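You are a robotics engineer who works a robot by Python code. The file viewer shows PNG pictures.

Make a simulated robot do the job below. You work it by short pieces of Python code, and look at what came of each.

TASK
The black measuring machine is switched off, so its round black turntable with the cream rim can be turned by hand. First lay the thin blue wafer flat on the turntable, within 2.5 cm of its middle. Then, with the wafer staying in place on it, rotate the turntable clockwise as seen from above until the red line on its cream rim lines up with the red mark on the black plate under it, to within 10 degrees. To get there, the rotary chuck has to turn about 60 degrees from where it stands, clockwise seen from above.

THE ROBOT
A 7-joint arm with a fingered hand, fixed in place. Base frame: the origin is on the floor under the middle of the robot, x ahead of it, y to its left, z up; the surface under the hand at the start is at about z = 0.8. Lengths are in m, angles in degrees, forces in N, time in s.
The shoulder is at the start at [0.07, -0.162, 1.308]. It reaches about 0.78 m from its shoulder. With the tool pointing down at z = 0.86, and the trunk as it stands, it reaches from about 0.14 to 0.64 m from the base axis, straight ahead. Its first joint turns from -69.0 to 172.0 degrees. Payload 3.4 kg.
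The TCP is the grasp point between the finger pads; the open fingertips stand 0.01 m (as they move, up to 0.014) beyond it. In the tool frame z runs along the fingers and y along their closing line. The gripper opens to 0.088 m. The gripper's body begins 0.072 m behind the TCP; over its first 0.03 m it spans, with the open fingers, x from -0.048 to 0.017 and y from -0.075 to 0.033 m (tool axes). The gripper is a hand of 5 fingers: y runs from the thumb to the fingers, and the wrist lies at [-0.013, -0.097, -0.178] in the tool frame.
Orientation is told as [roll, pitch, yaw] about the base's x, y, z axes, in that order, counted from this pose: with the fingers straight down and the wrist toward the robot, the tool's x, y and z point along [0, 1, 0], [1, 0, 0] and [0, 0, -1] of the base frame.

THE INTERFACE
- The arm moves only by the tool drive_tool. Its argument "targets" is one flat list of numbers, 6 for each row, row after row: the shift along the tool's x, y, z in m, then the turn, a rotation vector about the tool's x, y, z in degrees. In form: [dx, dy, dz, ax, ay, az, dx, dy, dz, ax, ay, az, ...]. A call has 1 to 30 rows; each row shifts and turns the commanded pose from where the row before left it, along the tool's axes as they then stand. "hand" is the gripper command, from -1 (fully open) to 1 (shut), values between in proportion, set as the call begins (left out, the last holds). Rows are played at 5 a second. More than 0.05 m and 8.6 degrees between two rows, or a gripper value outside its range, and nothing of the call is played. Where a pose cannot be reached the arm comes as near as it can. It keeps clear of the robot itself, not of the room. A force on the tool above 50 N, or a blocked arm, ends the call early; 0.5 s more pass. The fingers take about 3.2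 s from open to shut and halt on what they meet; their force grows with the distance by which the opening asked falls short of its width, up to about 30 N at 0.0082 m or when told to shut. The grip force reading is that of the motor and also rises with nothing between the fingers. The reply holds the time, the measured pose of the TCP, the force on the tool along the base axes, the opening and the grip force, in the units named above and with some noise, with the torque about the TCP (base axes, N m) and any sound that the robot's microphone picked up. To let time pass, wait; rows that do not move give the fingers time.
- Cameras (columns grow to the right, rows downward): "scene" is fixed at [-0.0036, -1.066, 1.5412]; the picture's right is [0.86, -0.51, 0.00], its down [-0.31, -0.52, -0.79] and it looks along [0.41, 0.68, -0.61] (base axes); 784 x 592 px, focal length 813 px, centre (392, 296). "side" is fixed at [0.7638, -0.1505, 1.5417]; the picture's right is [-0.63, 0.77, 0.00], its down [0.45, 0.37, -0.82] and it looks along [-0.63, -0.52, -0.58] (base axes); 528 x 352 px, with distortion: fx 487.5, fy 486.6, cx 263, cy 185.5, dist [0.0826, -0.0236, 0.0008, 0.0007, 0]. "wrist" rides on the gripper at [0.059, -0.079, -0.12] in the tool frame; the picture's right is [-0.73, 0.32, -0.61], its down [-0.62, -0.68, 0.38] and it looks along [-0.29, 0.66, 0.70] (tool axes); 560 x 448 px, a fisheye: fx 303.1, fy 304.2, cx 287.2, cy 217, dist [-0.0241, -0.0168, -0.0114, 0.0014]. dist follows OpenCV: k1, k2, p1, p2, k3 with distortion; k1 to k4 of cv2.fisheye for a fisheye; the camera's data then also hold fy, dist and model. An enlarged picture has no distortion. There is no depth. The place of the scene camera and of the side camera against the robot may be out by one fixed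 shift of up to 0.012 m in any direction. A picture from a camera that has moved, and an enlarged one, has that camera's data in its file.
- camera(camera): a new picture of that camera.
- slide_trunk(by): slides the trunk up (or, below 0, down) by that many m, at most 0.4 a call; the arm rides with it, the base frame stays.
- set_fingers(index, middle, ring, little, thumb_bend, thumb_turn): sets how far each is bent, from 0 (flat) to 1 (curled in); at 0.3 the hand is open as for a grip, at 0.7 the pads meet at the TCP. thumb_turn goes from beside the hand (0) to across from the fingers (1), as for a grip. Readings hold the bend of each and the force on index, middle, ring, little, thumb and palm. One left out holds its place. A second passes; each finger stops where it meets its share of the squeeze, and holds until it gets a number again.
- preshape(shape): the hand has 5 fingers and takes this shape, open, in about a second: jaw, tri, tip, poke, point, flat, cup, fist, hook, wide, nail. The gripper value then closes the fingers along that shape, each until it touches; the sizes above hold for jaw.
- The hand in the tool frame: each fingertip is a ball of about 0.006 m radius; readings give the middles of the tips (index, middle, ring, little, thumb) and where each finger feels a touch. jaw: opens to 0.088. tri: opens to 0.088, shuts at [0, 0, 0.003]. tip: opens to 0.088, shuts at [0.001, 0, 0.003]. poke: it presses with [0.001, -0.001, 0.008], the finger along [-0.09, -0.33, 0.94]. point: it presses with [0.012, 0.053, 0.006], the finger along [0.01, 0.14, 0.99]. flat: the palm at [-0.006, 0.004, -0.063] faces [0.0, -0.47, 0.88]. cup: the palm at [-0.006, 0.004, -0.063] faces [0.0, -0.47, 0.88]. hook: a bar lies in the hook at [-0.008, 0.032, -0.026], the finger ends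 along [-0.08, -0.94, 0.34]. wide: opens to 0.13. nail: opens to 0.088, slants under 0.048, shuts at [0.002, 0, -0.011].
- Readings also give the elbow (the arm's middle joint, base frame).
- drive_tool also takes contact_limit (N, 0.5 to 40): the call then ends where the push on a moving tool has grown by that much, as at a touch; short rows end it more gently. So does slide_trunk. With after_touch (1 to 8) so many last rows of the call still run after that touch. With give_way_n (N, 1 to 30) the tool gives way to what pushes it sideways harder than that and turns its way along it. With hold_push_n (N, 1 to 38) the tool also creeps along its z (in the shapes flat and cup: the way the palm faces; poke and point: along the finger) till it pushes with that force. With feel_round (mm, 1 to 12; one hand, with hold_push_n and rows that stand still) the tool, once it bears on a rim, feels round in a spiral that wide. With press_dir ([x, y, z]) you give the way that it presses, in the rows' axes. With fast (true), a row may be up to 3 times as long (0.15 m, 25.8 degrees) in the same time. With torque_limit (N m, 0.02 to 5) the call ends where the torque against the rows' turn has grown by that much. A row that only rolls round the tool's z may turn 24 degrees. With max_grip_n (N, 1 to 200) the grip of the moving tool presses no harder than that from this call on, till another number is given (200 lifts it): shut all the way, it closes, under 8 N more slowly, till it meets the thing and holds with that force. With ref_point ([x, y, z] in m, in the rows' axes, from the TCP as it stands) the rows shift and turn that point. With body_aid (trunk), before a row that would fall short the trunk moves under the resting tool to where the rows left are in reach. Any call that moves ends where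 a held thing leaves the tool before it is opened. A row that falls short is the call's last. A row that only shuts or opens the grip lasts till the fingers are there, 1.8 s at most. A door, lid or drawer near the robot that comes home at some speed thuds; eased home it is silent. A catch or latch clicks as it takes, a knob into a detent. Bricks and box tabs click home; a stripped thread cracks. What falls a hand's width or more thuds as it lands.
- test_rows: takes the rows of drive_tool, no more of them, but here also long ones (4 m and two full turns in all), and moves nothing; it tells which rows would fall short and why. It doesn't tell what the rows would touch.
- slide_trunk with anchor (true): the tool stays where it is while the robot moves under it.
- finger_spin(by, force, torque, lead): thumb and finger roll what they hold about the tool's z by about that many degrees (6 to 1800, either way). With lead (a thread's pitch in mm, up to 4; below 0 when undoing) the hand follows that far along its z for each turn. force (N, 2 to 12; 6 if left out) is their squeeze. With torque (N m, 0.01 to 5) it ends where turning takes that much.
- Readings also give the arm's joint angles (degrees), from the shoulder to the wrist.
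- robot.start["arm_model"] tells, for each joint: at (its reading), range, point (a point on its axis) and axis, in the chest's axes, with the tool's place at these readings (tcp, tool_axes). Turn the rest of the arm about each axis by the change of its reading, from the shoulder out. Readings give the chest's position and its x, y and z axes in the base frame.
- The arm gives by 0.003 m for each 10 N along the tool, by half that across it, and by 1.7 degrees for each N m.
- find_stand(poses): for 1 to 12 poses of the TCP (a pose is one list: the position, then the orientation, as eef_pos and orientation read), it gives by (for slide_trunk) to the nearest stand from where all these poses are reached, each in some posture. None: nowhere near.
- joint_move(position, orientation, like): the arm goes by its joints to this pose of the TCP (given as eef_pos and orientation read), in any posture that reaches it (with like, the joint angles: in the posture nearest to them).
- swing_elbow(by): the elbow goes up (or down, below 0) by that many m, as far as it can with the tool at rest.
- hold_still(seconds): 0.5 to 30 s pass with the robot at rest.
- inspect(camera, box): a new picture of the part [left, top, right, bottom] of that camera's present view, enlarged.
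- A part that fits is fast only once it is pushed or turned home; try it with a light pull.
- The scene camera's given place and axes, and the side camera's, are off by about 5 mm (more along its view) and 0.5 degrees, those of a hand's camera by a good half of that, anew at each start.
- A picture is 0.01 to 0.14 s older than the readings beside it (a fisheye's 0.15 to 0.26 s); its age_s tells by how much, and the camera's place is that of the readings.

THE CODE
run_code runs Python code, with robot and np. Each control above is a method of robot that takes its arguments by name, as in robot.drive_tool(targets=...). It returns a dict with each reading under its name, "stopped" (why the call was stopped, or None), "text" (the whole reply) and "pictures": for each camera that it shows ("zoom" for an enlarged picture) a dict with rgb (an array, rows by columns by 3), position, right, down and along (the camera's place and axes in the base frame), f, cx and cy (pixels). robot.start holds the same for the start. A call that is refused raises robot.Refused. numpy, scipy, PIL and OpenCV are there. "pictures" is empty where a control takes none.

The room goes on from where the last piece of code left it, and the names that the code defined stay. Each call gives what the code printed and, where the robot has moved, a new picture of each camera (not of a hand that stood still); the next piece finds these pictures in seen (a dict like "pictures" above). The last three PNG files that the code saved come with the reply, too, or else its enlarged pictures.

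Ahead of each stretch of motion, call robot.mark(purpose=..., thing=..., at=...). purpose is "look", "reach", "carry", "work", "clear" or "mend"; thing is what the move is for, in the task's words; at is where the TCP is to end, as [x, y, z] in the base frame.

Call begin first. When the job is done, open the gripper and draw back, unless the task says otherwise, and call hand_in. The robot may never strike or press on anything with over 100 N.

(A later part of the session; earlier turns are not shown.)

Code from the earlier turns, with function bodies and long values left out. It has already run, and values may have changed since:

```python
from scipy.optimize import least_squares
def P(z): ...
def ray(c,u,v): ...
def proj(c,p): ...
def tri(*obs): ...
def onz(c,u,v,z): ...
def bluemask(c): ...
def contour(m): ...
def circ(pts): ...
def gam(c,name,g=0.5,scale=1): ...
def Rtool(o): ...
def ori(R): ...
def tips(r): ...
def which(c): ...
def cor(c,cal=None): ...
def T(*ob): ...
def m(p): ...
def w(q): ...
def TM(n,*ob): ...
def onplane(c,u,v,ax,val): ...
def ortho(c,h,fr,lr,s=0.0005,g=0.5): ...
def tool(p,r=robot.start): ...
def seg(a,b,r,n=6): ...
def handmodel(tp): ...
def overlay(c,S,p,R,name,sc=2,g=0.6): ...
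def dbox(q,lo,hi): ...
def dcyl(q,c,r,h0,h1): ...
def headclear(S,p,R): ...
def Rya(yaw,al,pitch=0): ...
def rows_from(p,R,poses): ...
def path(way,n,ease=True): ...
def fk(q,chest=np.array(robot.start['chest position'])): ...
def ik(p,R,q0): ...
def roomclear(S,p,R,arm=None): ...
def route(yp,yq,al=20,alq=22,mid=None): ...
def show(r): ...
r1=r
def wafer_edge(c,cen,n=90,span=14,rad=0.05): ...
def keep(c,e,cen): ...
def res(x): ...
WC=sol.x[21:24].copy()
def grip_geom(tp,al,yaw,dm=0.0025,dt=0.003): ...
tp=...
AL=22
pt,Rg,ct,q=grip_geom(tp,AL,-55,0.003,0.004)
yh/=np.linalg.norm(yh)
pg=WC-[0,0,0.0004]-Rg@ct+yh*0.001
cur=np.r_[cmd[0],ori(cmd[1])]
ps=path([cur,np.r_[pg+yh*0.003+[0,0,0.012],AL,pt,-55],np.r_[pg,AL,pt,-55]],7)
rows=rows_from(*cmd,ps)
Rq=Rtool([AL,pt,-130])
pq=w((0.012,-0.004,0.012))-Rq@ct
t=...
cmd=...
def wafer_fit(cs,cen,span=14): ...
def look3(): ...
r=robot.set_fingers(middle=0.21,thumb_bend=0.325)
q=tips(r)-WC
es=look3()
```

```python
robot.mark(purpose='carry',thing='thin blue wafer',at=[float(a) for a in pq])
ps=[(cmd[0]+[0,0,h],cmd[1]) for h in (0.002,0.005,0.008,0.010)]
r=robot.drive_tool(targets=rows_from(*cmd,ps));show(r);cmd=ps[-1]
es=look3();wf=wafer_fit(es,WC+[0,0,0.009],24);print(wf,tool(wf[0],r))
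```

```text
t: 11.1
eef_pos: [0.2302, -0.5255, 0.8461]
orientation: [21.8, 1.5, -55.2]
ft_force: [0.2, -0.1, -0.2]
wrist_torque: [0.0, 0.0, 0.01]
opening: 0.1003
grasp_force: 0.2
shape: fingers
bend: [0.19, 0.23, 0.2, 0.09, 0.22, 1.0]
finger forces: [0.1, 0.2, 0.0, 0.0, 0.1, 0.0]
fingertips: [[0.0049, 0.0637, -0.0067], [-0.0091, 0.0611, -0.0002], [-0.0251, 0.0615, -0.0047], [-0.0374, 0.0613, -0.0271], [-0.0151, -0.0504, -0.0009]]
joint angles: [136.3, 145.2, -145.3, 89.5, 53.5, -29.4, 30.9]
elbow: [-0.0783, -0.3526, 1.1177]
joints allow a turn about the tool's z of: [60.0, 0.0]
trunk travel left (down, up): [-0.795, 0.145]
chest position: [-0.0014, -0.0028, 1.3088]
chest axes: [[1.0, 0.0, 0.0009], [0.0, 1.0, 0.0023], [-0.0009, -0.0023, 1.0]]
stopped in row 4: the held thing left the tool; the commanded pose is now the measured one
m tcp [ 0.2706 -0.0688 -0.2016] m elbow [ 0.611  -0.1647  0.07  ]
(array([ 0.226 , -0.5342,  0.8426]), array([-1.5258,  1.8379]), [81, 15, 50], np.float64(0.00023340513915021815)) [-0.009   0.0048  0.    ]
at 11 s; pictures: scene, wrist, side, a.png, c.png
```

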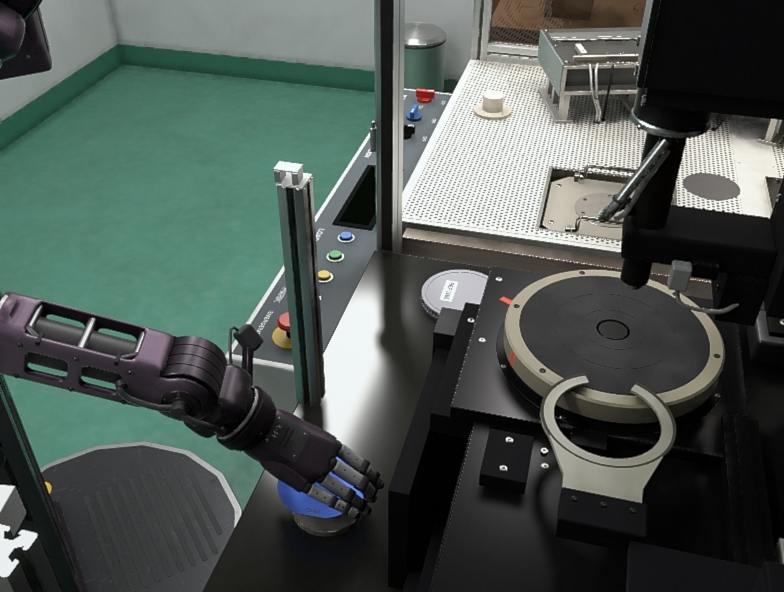

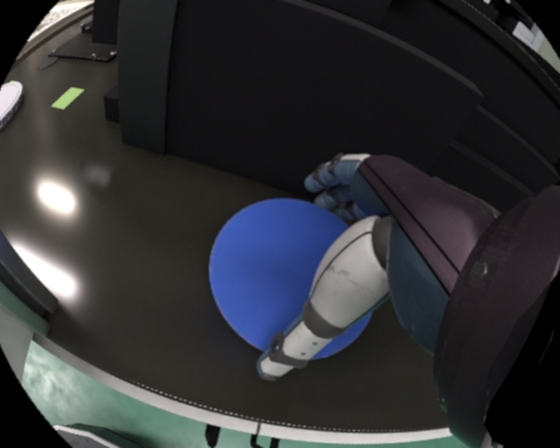

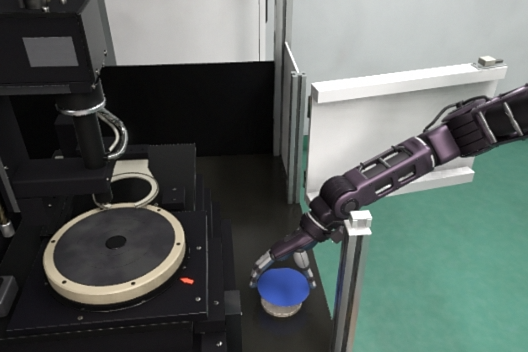

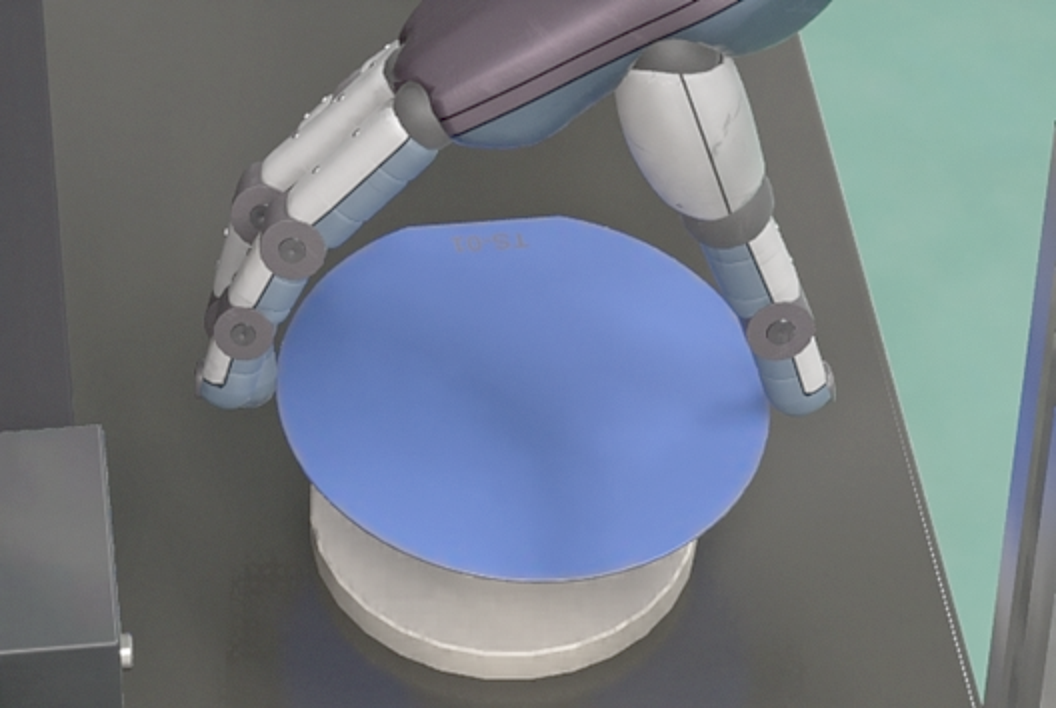

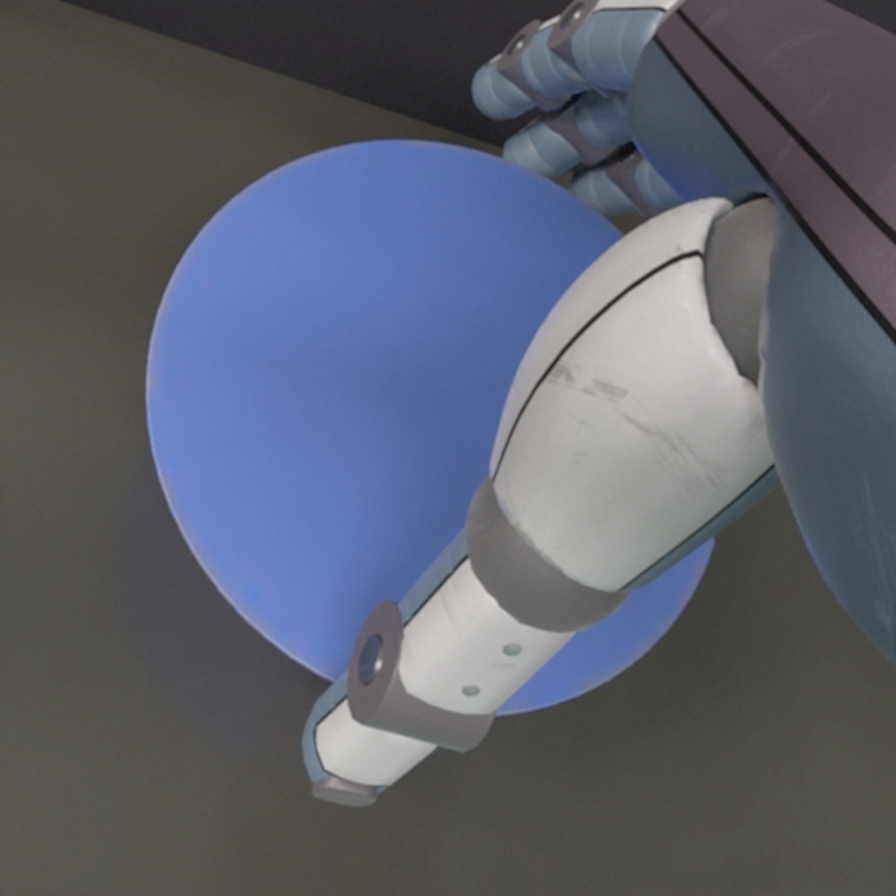

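```python
r=robot.hold_still(seconds=1.0);show(r)
es=look3();wf=wafer_fit(es,WC+[-0.002,0.002,0],20);print(wf,tool(wf[0],r))
q=tips(r)-wf[0];print(q[:,2],np.hypot(q[:,0],q[:,1]))
for c in es: print(keep(c,wafer_edge(c,np.r_[wf[0][:2],WC[2]],90,20),WC)[1])
```

```text
t: 12.1
eef_pos: [0.2303, -0.5255, 0.8465]
orientation: [21.8, 1.5, -55.2]
ft_force: [-0.2, 0.0, 0.2]
mean force: [-0.21, 0.19, 0.16]
wrist_torque: [-0.01, -0.01, -0.05]
opening: 0.1003
grasp_force: 0.0
shape: fingers
bend: [0.19, 0.21, 0.2, 0.09, 0.2, 1.0]
finger forces: [0.0, 0.1, 0.0, 0.1, 0.1, 0.1]
fingertips: [[0.0049, 0.0637, -0.0067], [-0.0096, 0.0623, 0.001], [-0.0251, 0.0615, -0.0047], [-0.0374, 0.0613, -0.0271], [-0.0151, -0.0504, -0.0009]]
joint angles: [136.3, 145.2, -145.3, 89.6, 53.5, -29.5, 30.9]
elbow: [-0.0783, -0.3526, 1.1177]
trunk travel left (down, up): [-0.795, 0.145]
chest position: [-0.0014, -0.0029, 1.3088]
chest axes: [[1.0, 0.0, 0.0009], [0.0, 1.0, 0.0023], [-0.0009, -0.0023, 1.0]]
m tcp [ 0.2705 -0.0687 -0.2012] m elbow [ 0.611  -0.1647  0.07  ]
(array([ 0.2263, -0.5346,  0.8415]), array([ 0.0046, -0.119 ]), [75, 30, 55], np.float64(0.00019728772359911204)) [-0.0097  0.0053  0.0014]
[ 0.0114 -0.0011 -0.0016  0.0147  0.0016] [0.0597 0.057  0.0586 0.0671 0.056 ]
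[ 0.2266 -0.5343  0.0495]
[ 0.2259 -0.5343  0.0493]
[ 0.2263 -0.5343  0.0492]
at 12 s; pictures: scene, wrist, side, a.png, c.png
```

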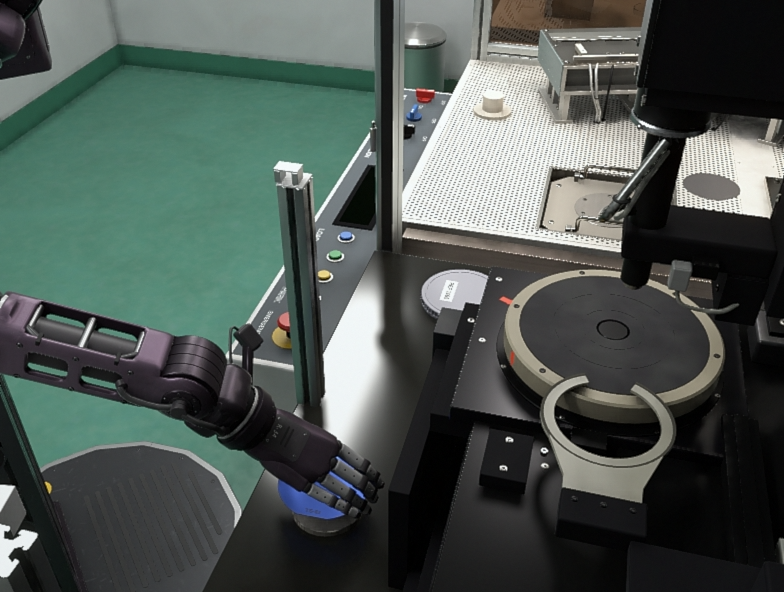

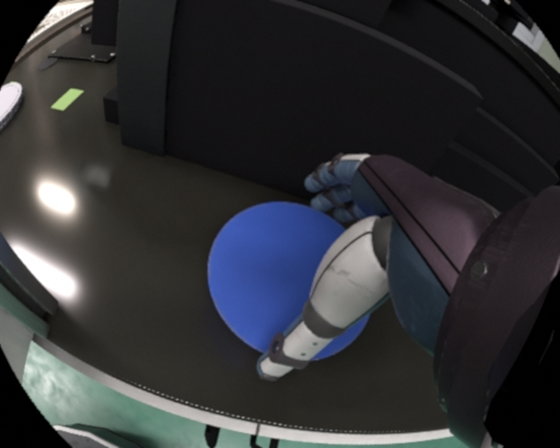

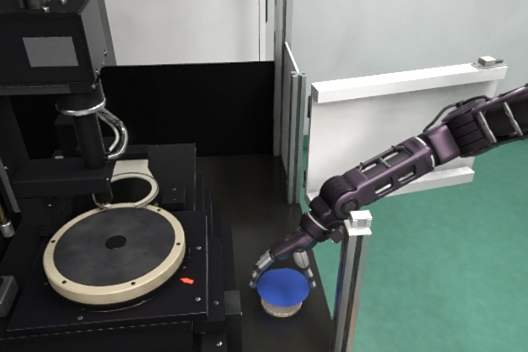

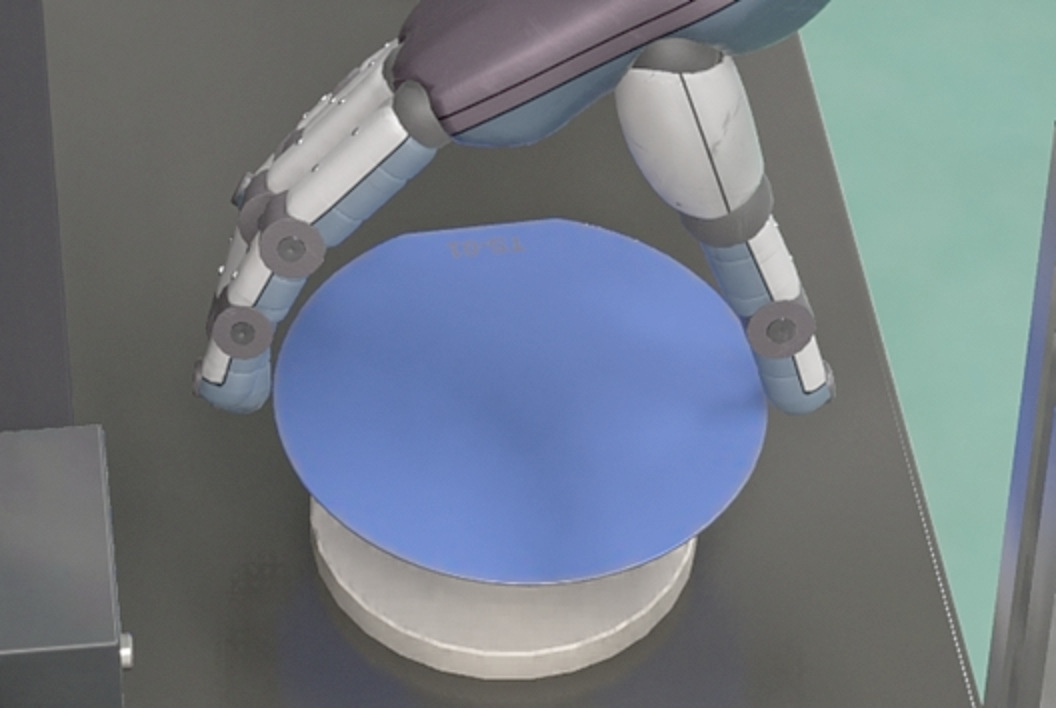

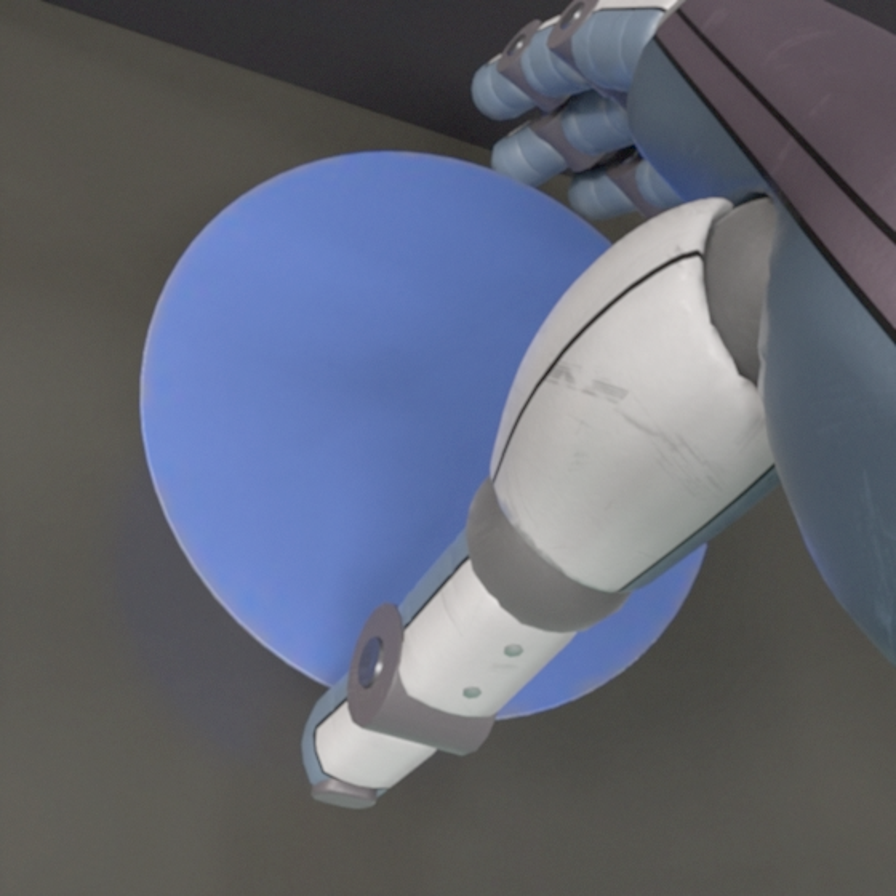

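```python
WC=np.array([0.2263,-0.5343,0.8418])
cmd=(np.array(r['eef_pos']),Rtool(r['orientation']))
Rg=Rtool([22,0.2,-55]);pg=cmd[0]+[0,0,-0.0052]+yh*0.0003
robot.mark(purpose='mend',thing='thin blue wafer',at=[float(a) for a in pg])
r=robot.set_fingers(thumb_bend=0.17);show(r)
ps=path([np.r_[cmd[0],ori(cmd[1])],np.r_[pg,22,0.2,-55]],3)
r=robot.drive_tool(targets=rows_from(*cmd,ps),max_grip_n=6);show(r);cmd=ps[-1]
es=look3();wf=wafer_fit(es,WC,20);print(wf,tool(wf[0],r))
q=tips(r)-wf[0];print(q[:,2],np.hypot(q[:,0],q[:,1]))
```

```text
t: 13.3
eef_pos: [0.2304, -0.5256, 0.8465]
orientation: [21.8, 1.5, -55.2]
ft_force: [0.6, -0.2, -0.1]
mean force: [-0.27, 0.06, 0.06]
wrist_torque: [0.05, 0.0, -0.01]
opening: 0.106
grasp_force: 0.1
shape: fingers
bend: [0.19, 0.21, 0.2, 0.09, 0.21, 1.0]
finger forces: [0.1, 0.0, 0.0, 0.0, 0.0, 0.0]
fingertips: [[0.0049, 0.0637, -0.0067], [-0.0098, 0.0635, 0.0012], [-0.0251, 0.0615, -0.0047], [-0.0374, 0.0613, -0.0271], [-0.0145, -0.0544, -0.0027]]
joint angles: [136.3, 145.2, -145.3, 89.6, 53.5, -29.5, 30.9]
elbow: [-0.0783, -0.3526, 1.1177]
trunk travel left (down, up): [-0.795, 0.145]
chest position: [-0.0013, -0.0029, 1.3088]
chest axes: [[1.0, 0.0, 0.0009], [0.0, 1.0, 0.0024], [-0.0009, -0.0024, 1.0]]
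m tcp [ 0.2704 -0.0687 -0.2012] m elbow [ 0.611  -0.1647  0.07  ]
t: 14.4
eef_pos: [0.2308, -0.5251, 0.8408]
orientation: [21.7, 0.4, -55.1]
ft_force: [-0.7, 0.0, -0.6]
wrist_torque: [0.0, 0.03, 0.01]
opening: 0.106
grasp_force: 0.1
shape: fingers
bend: [0.19, 0.21, 0.2, 0.09, 0.21, 1.0]
finger forces: [0.0, 0.0, 0.1, 0.1, 0.0, 0.1]
fingertips: [[0.0049, 0.0637, -0.0067], [-0.0098, 0.0635, 0.0012], [-0.0251, 0.0615, -0.0047], [-0.0374, 0.0613, -0.0271], [-0.0145, -0.0544, -0.0027]]
joint angles: [136.9, 145.9, -146.0, 88.5, 53.1, -27.6, 29.9]
elbow: [-0.0818, -0.347, 1.1136]
joints allow a turn about the tool's z of: [60.0, 0.0]
trunk travel left (down, up): [-0.795, 0.145]
chest position: [-0.0013, -0.003, 1.3088]
chest axes: [[1.0, 0.0, 0.0009], [0.0, 1.0, 0.0024], [-0.0009, -0.0024, 1.0]]
m tcp [ 0.2705 -0.0681 -0.2069] m elbow [ 0.6174 -0.1632  0.0659]
(array([ 0.2251, -0.5357,  0.8399]), array([-0.0168,  0.1078]), [74, 27, 51], np.float64(0.00019325509922811512)) [-0.0103  0.0054 -0.0031]
[ 0.0085 -0.0043 -0.0044  0.0118 -0.0016] [0.0597 0.0581 0.0578 0.0655 0.06  ]
at 14 s; pictures: scene, wrist, side, a.png, c.png
```

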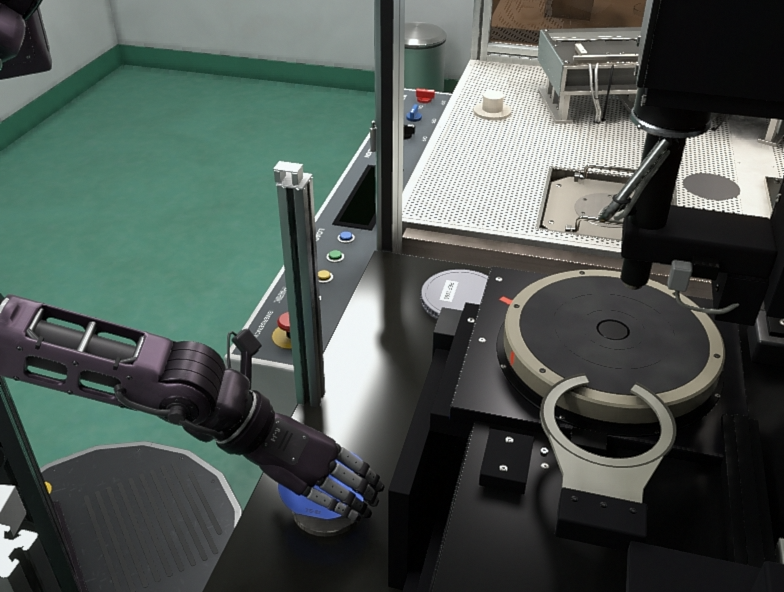

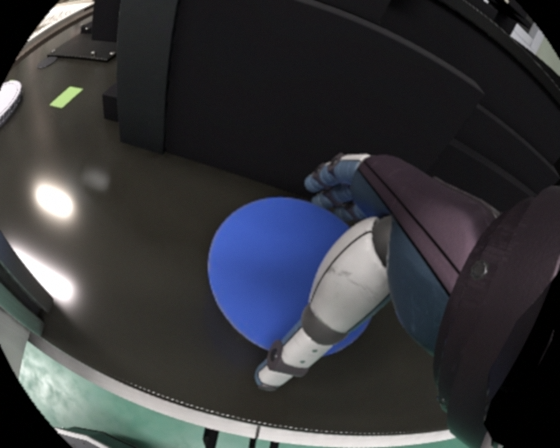

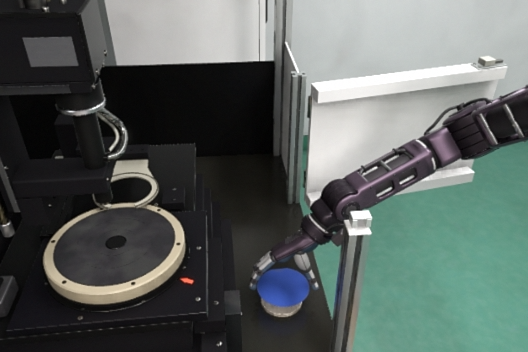

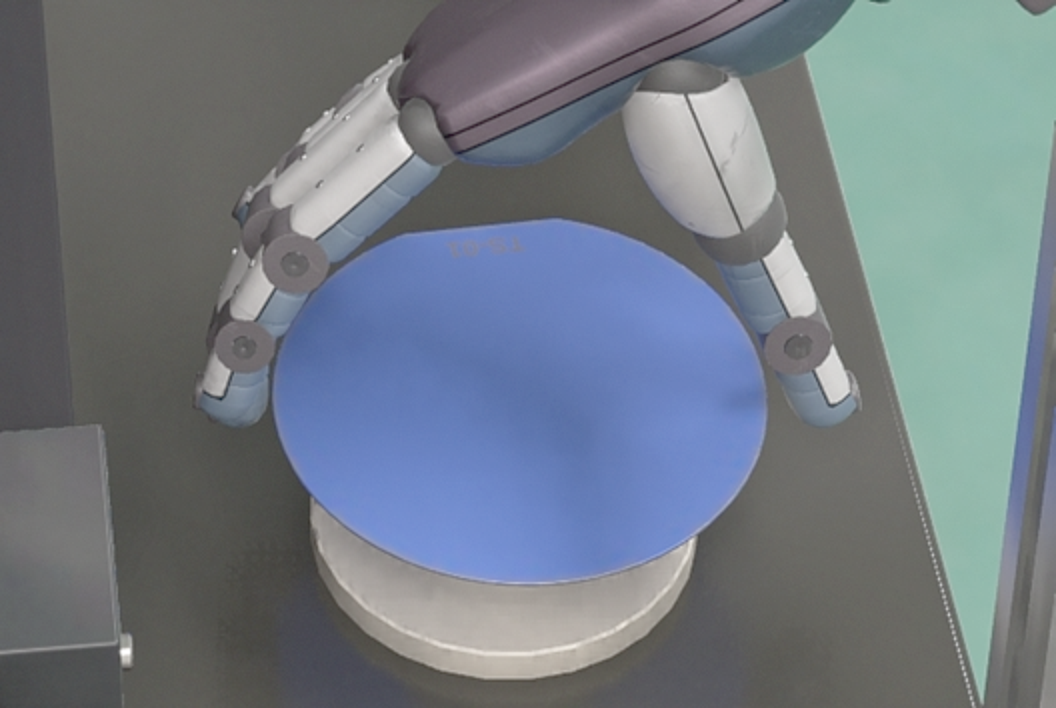

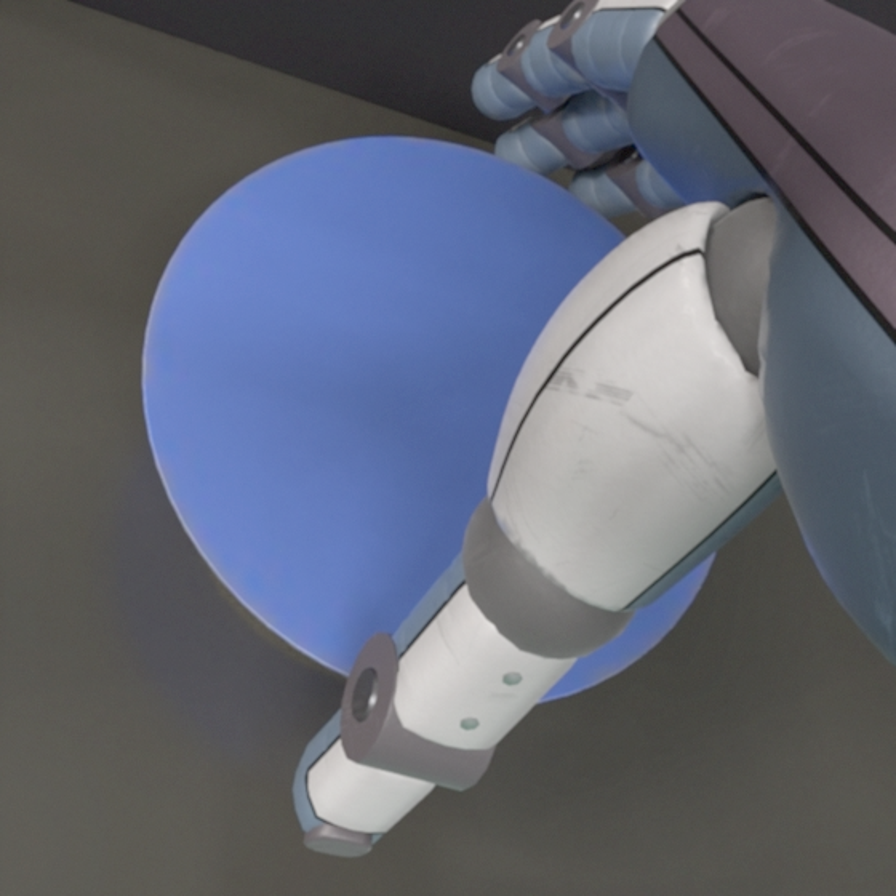

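```python
r=robot.set_fingers(middle=0.225,ring=0.215,thumb_bend=0.355);show(r)
r=robot.hold_still(seconds=0.8);show(r)
es=look3();wf=wafer_fit(es,WC,20);print(wf,tool(wf[0],r))
q=tips(r)-wf[0];print(q[:,2],np.hypot(q[:,0],q[:,1]))
```

```text
t: 15.7
eef_pos: [0.2307, -0.5251, 0.841]
orientation: [21.7, 0.4, -55.1]
ft_force: [-0.4, 0.0, 0.2]
mean force: [-0.18, 0.28, 0.31]
wrist_torque: [0.0, 0.0, 0.0]
opening: 0.0992
grasp_force: 1.5
shape: fingers
bend: [0.19, 0.22, 0.2, 0.09, 0.09, 1.0]
finger forces: [0.0, 1.2, 0.5, 0.0, 1.5, 0.1]
fingertips: [[0.0049, 0.0637, -0.0067], [-0.0093, 0.0624, 0.001], [-0.023, 0.0615, -0.0028], [-0.0374, 0.0613, -0.0271], [-0.0156, -0.048, -0.0001]]
touch: [-, [-0.0096, 0.0569, -0.0038], [-0.0218, 0.0557, -0.0096], -, [-0.0137, -0.0415, -0.004]]
joint angles: [136.9, 145.9, -146.0, 88.6, 53.1, -27.6, 30.0]
elbow: [-0.0807, -0.3489, 1.1124]
trunk travel left (down, up): [-0.795, 0.145]
chest position: [-0.0013, -0.0029, 1.3088]
chest axes: [[1.0, 0.0, 0.0008], [0.0, 1.0, 0.0024], [-0.0008, -0.0024, 1.0]]
m tcp [ 0.2705 -0.0682 -0.2067] m elbow [ 0.6153 -0.1638  0.0647]
t: 16.5
eef_pos: [0.2307, -0.525, 0.8411]
orientation: [21.7, 0.4, -55.1]
ft_force: [0.2, 0.0, 1.6]
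mean force: [0.09, 0.32, 0.67]
wrist_torque: [-0.01, 0.02, -0.02]
opening: 0.0986
grasp_force: 1.1
shape: fingers
bend: [0.19, 0.2, 0.2, 0.09, 0.33, 1.0]
finger forces: [0.0, 0.3, 0.8, 0.0, 1.3, 0.0]
fingertips: [[0.0049, 0.0637, -0.0067], [-0.0078, 0.0647, 0.0005], [-0.0233, 0.0626, -0.0036], [-0.0374, 0.0613, -0.0271], [-0.0146, -0.0481, -0.0002]]
touch: [-, [-0.0082, 0.0578, -0.0043], [-0.0234, 0.0559, -0.0094], -, [-0.0126, -0.0408, -0.0042]]
joint angles: [136.9, 145.9, -146.0, 88.6, 53.1, -27.6, 30.0]
elbow: [-0.0807, -0.3489, 1.1124]
trunk travel left (down, up): [-0.795, 0.145]
chest position: [-0.0014, -0.0027, 1.3088]
chest axes: [[1.0, 0.0, 0.0009], [0.0, 1.0, 0.0022], [-0.0009, -0.0022, 1.0]]
m tcp [ 0.2706 -0.0681 -0.2066] m elbow [ 0.6153 -0.1638  0.0647]
(array([ 0.2267, -0.5374,  0.8402]), array([-0.7193,  0.7818]), [81, 28, 58], np.float64(0.000173119555938836)) [-0.01    0.0079 -0.003 ]
[ 0.0085 -0.0029 -0.0048  0.0118 -0.004 ] [0.0572 0.0569 0.0561 0.0636 0.0561]
at 16 s; pictures: scene, wrist, side, a.png, c.png
```

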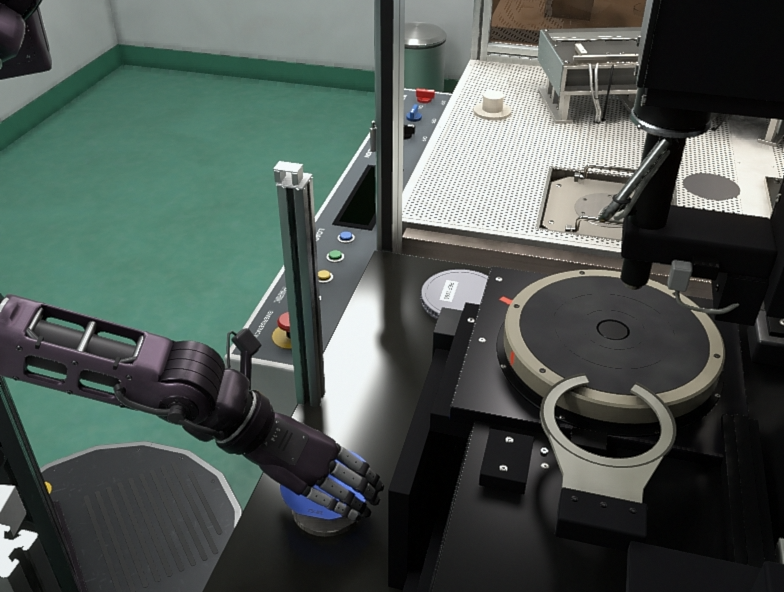

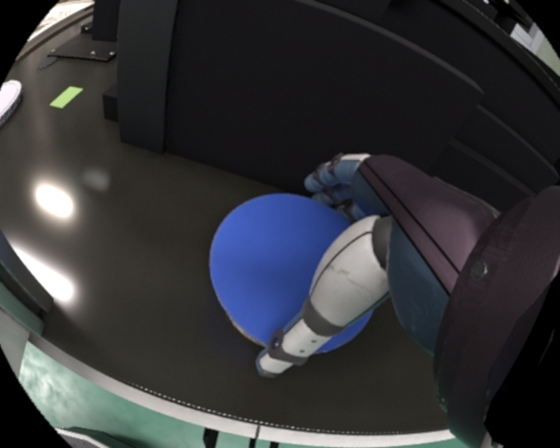

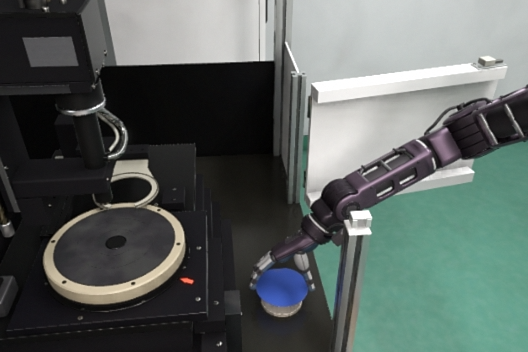

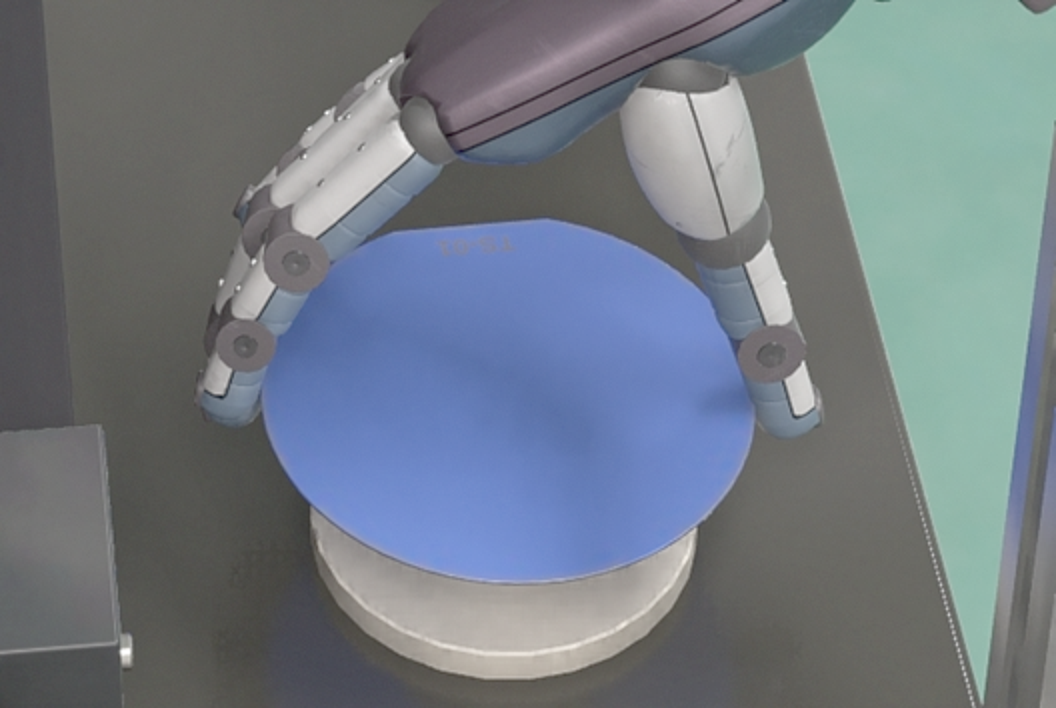

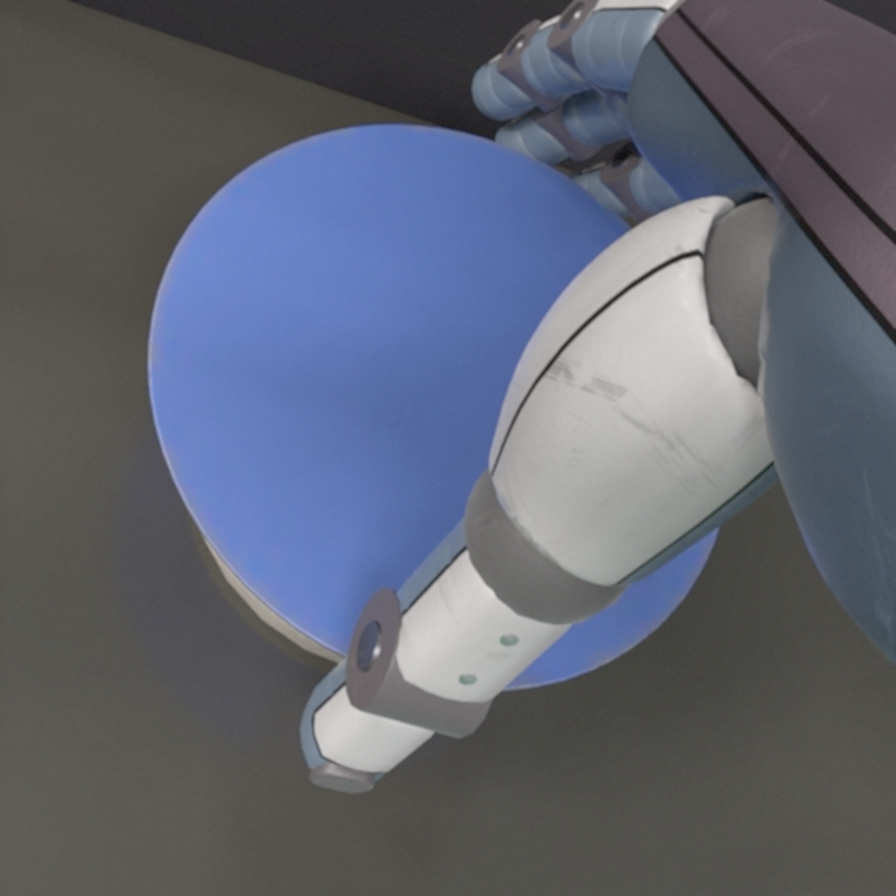

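```python
robot.mark(purpose='carry',thing='thin blue wafer',at=[float(a) for a in pq])
ps=[(cmd[0]+[0,0,h],cmd[1]) for h in (0.002,0.005)]
r=robot.drive_tool(targets=rows_from(*cmd,ps));show(r);cmd=ps[-1]
if r['stopped']: cmd=(np.array(r['eef_pos']),Rtool(r['orientation']))
es=look3();wf=wafer_fit(es,WC+[0,-0.002,0.002],24);print(wf,tool(wf[0],r))
q=tips(r)-wf[0];print(q[:,2],np.hypot(q[:,0],q[:,1]))
```

```text
t: 17.4
eef_pos: [0.2315, -0.5238, 0.8462]
orientation: [21.7, 0.4, -55.1]
ft_force: [0.6, -0.1, -1.2]
wrist_torque: [0.01, 0.0, 0.01]
opening: 0.0978
grasp_force: 0.8
shape: fingers
bend: [0.19, 0.21, 0.21, 0.09, 0.33, 1.0]
finger forces: [0.0, 0.4, 0.4, 0.0, 0.9, 0.0]
fingertips: [[0.0049, 0.0637, -0.0067], [-0.0098, 0.0625, 0.0011], [-0.0239, 0.0603, -0.0034], [-0.0374, 0.0613, -0.0271], [-0.0146, -0.0474, 0.0006]]
touch: [-, [-0.0112, 0.0578, -0.0028], [-0.0238, 0.055, -0.0102], -, [-0.0147, -0.0419, 0.0008]]
joint angles: [136.6, 145.9, -145.3, 89.6, 52.6, -28.4, 30.7]
elbow: [-0.0815, -0.3479, 1.1132]
joints allow a turn about the tool's z of: [60.0, 0.0]
trunk travel left (down, up): [-0.795, 0.145]
chest position: [-0.0013, -0.0029, 1.3088]
chest axes: [[1.0, 0.0, 0.0008], [0.0, 1.0, 0.0024], [-0.0008, -0.0024, 1.0]]
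m tcp [ 0.2709 -0.0667 -0.2015] m elbow [ 0.6166 -0.1636  0.0655]
(array([ 0.2274, -0.5373,  0.8418]), array([0.9533, 4.7862]), [84, 22, 58], np.float64(0.0002324151392519222)) [-0.0119  0.0087 -0.    ]
[ 0.012  -0.0006 -0.0017  0.0154 -0.0012] [0.0566 0.0538 0.053  0.0625 0.0562]
at 17 s; pictures: scene, wrist, side, a.png, c.png
```

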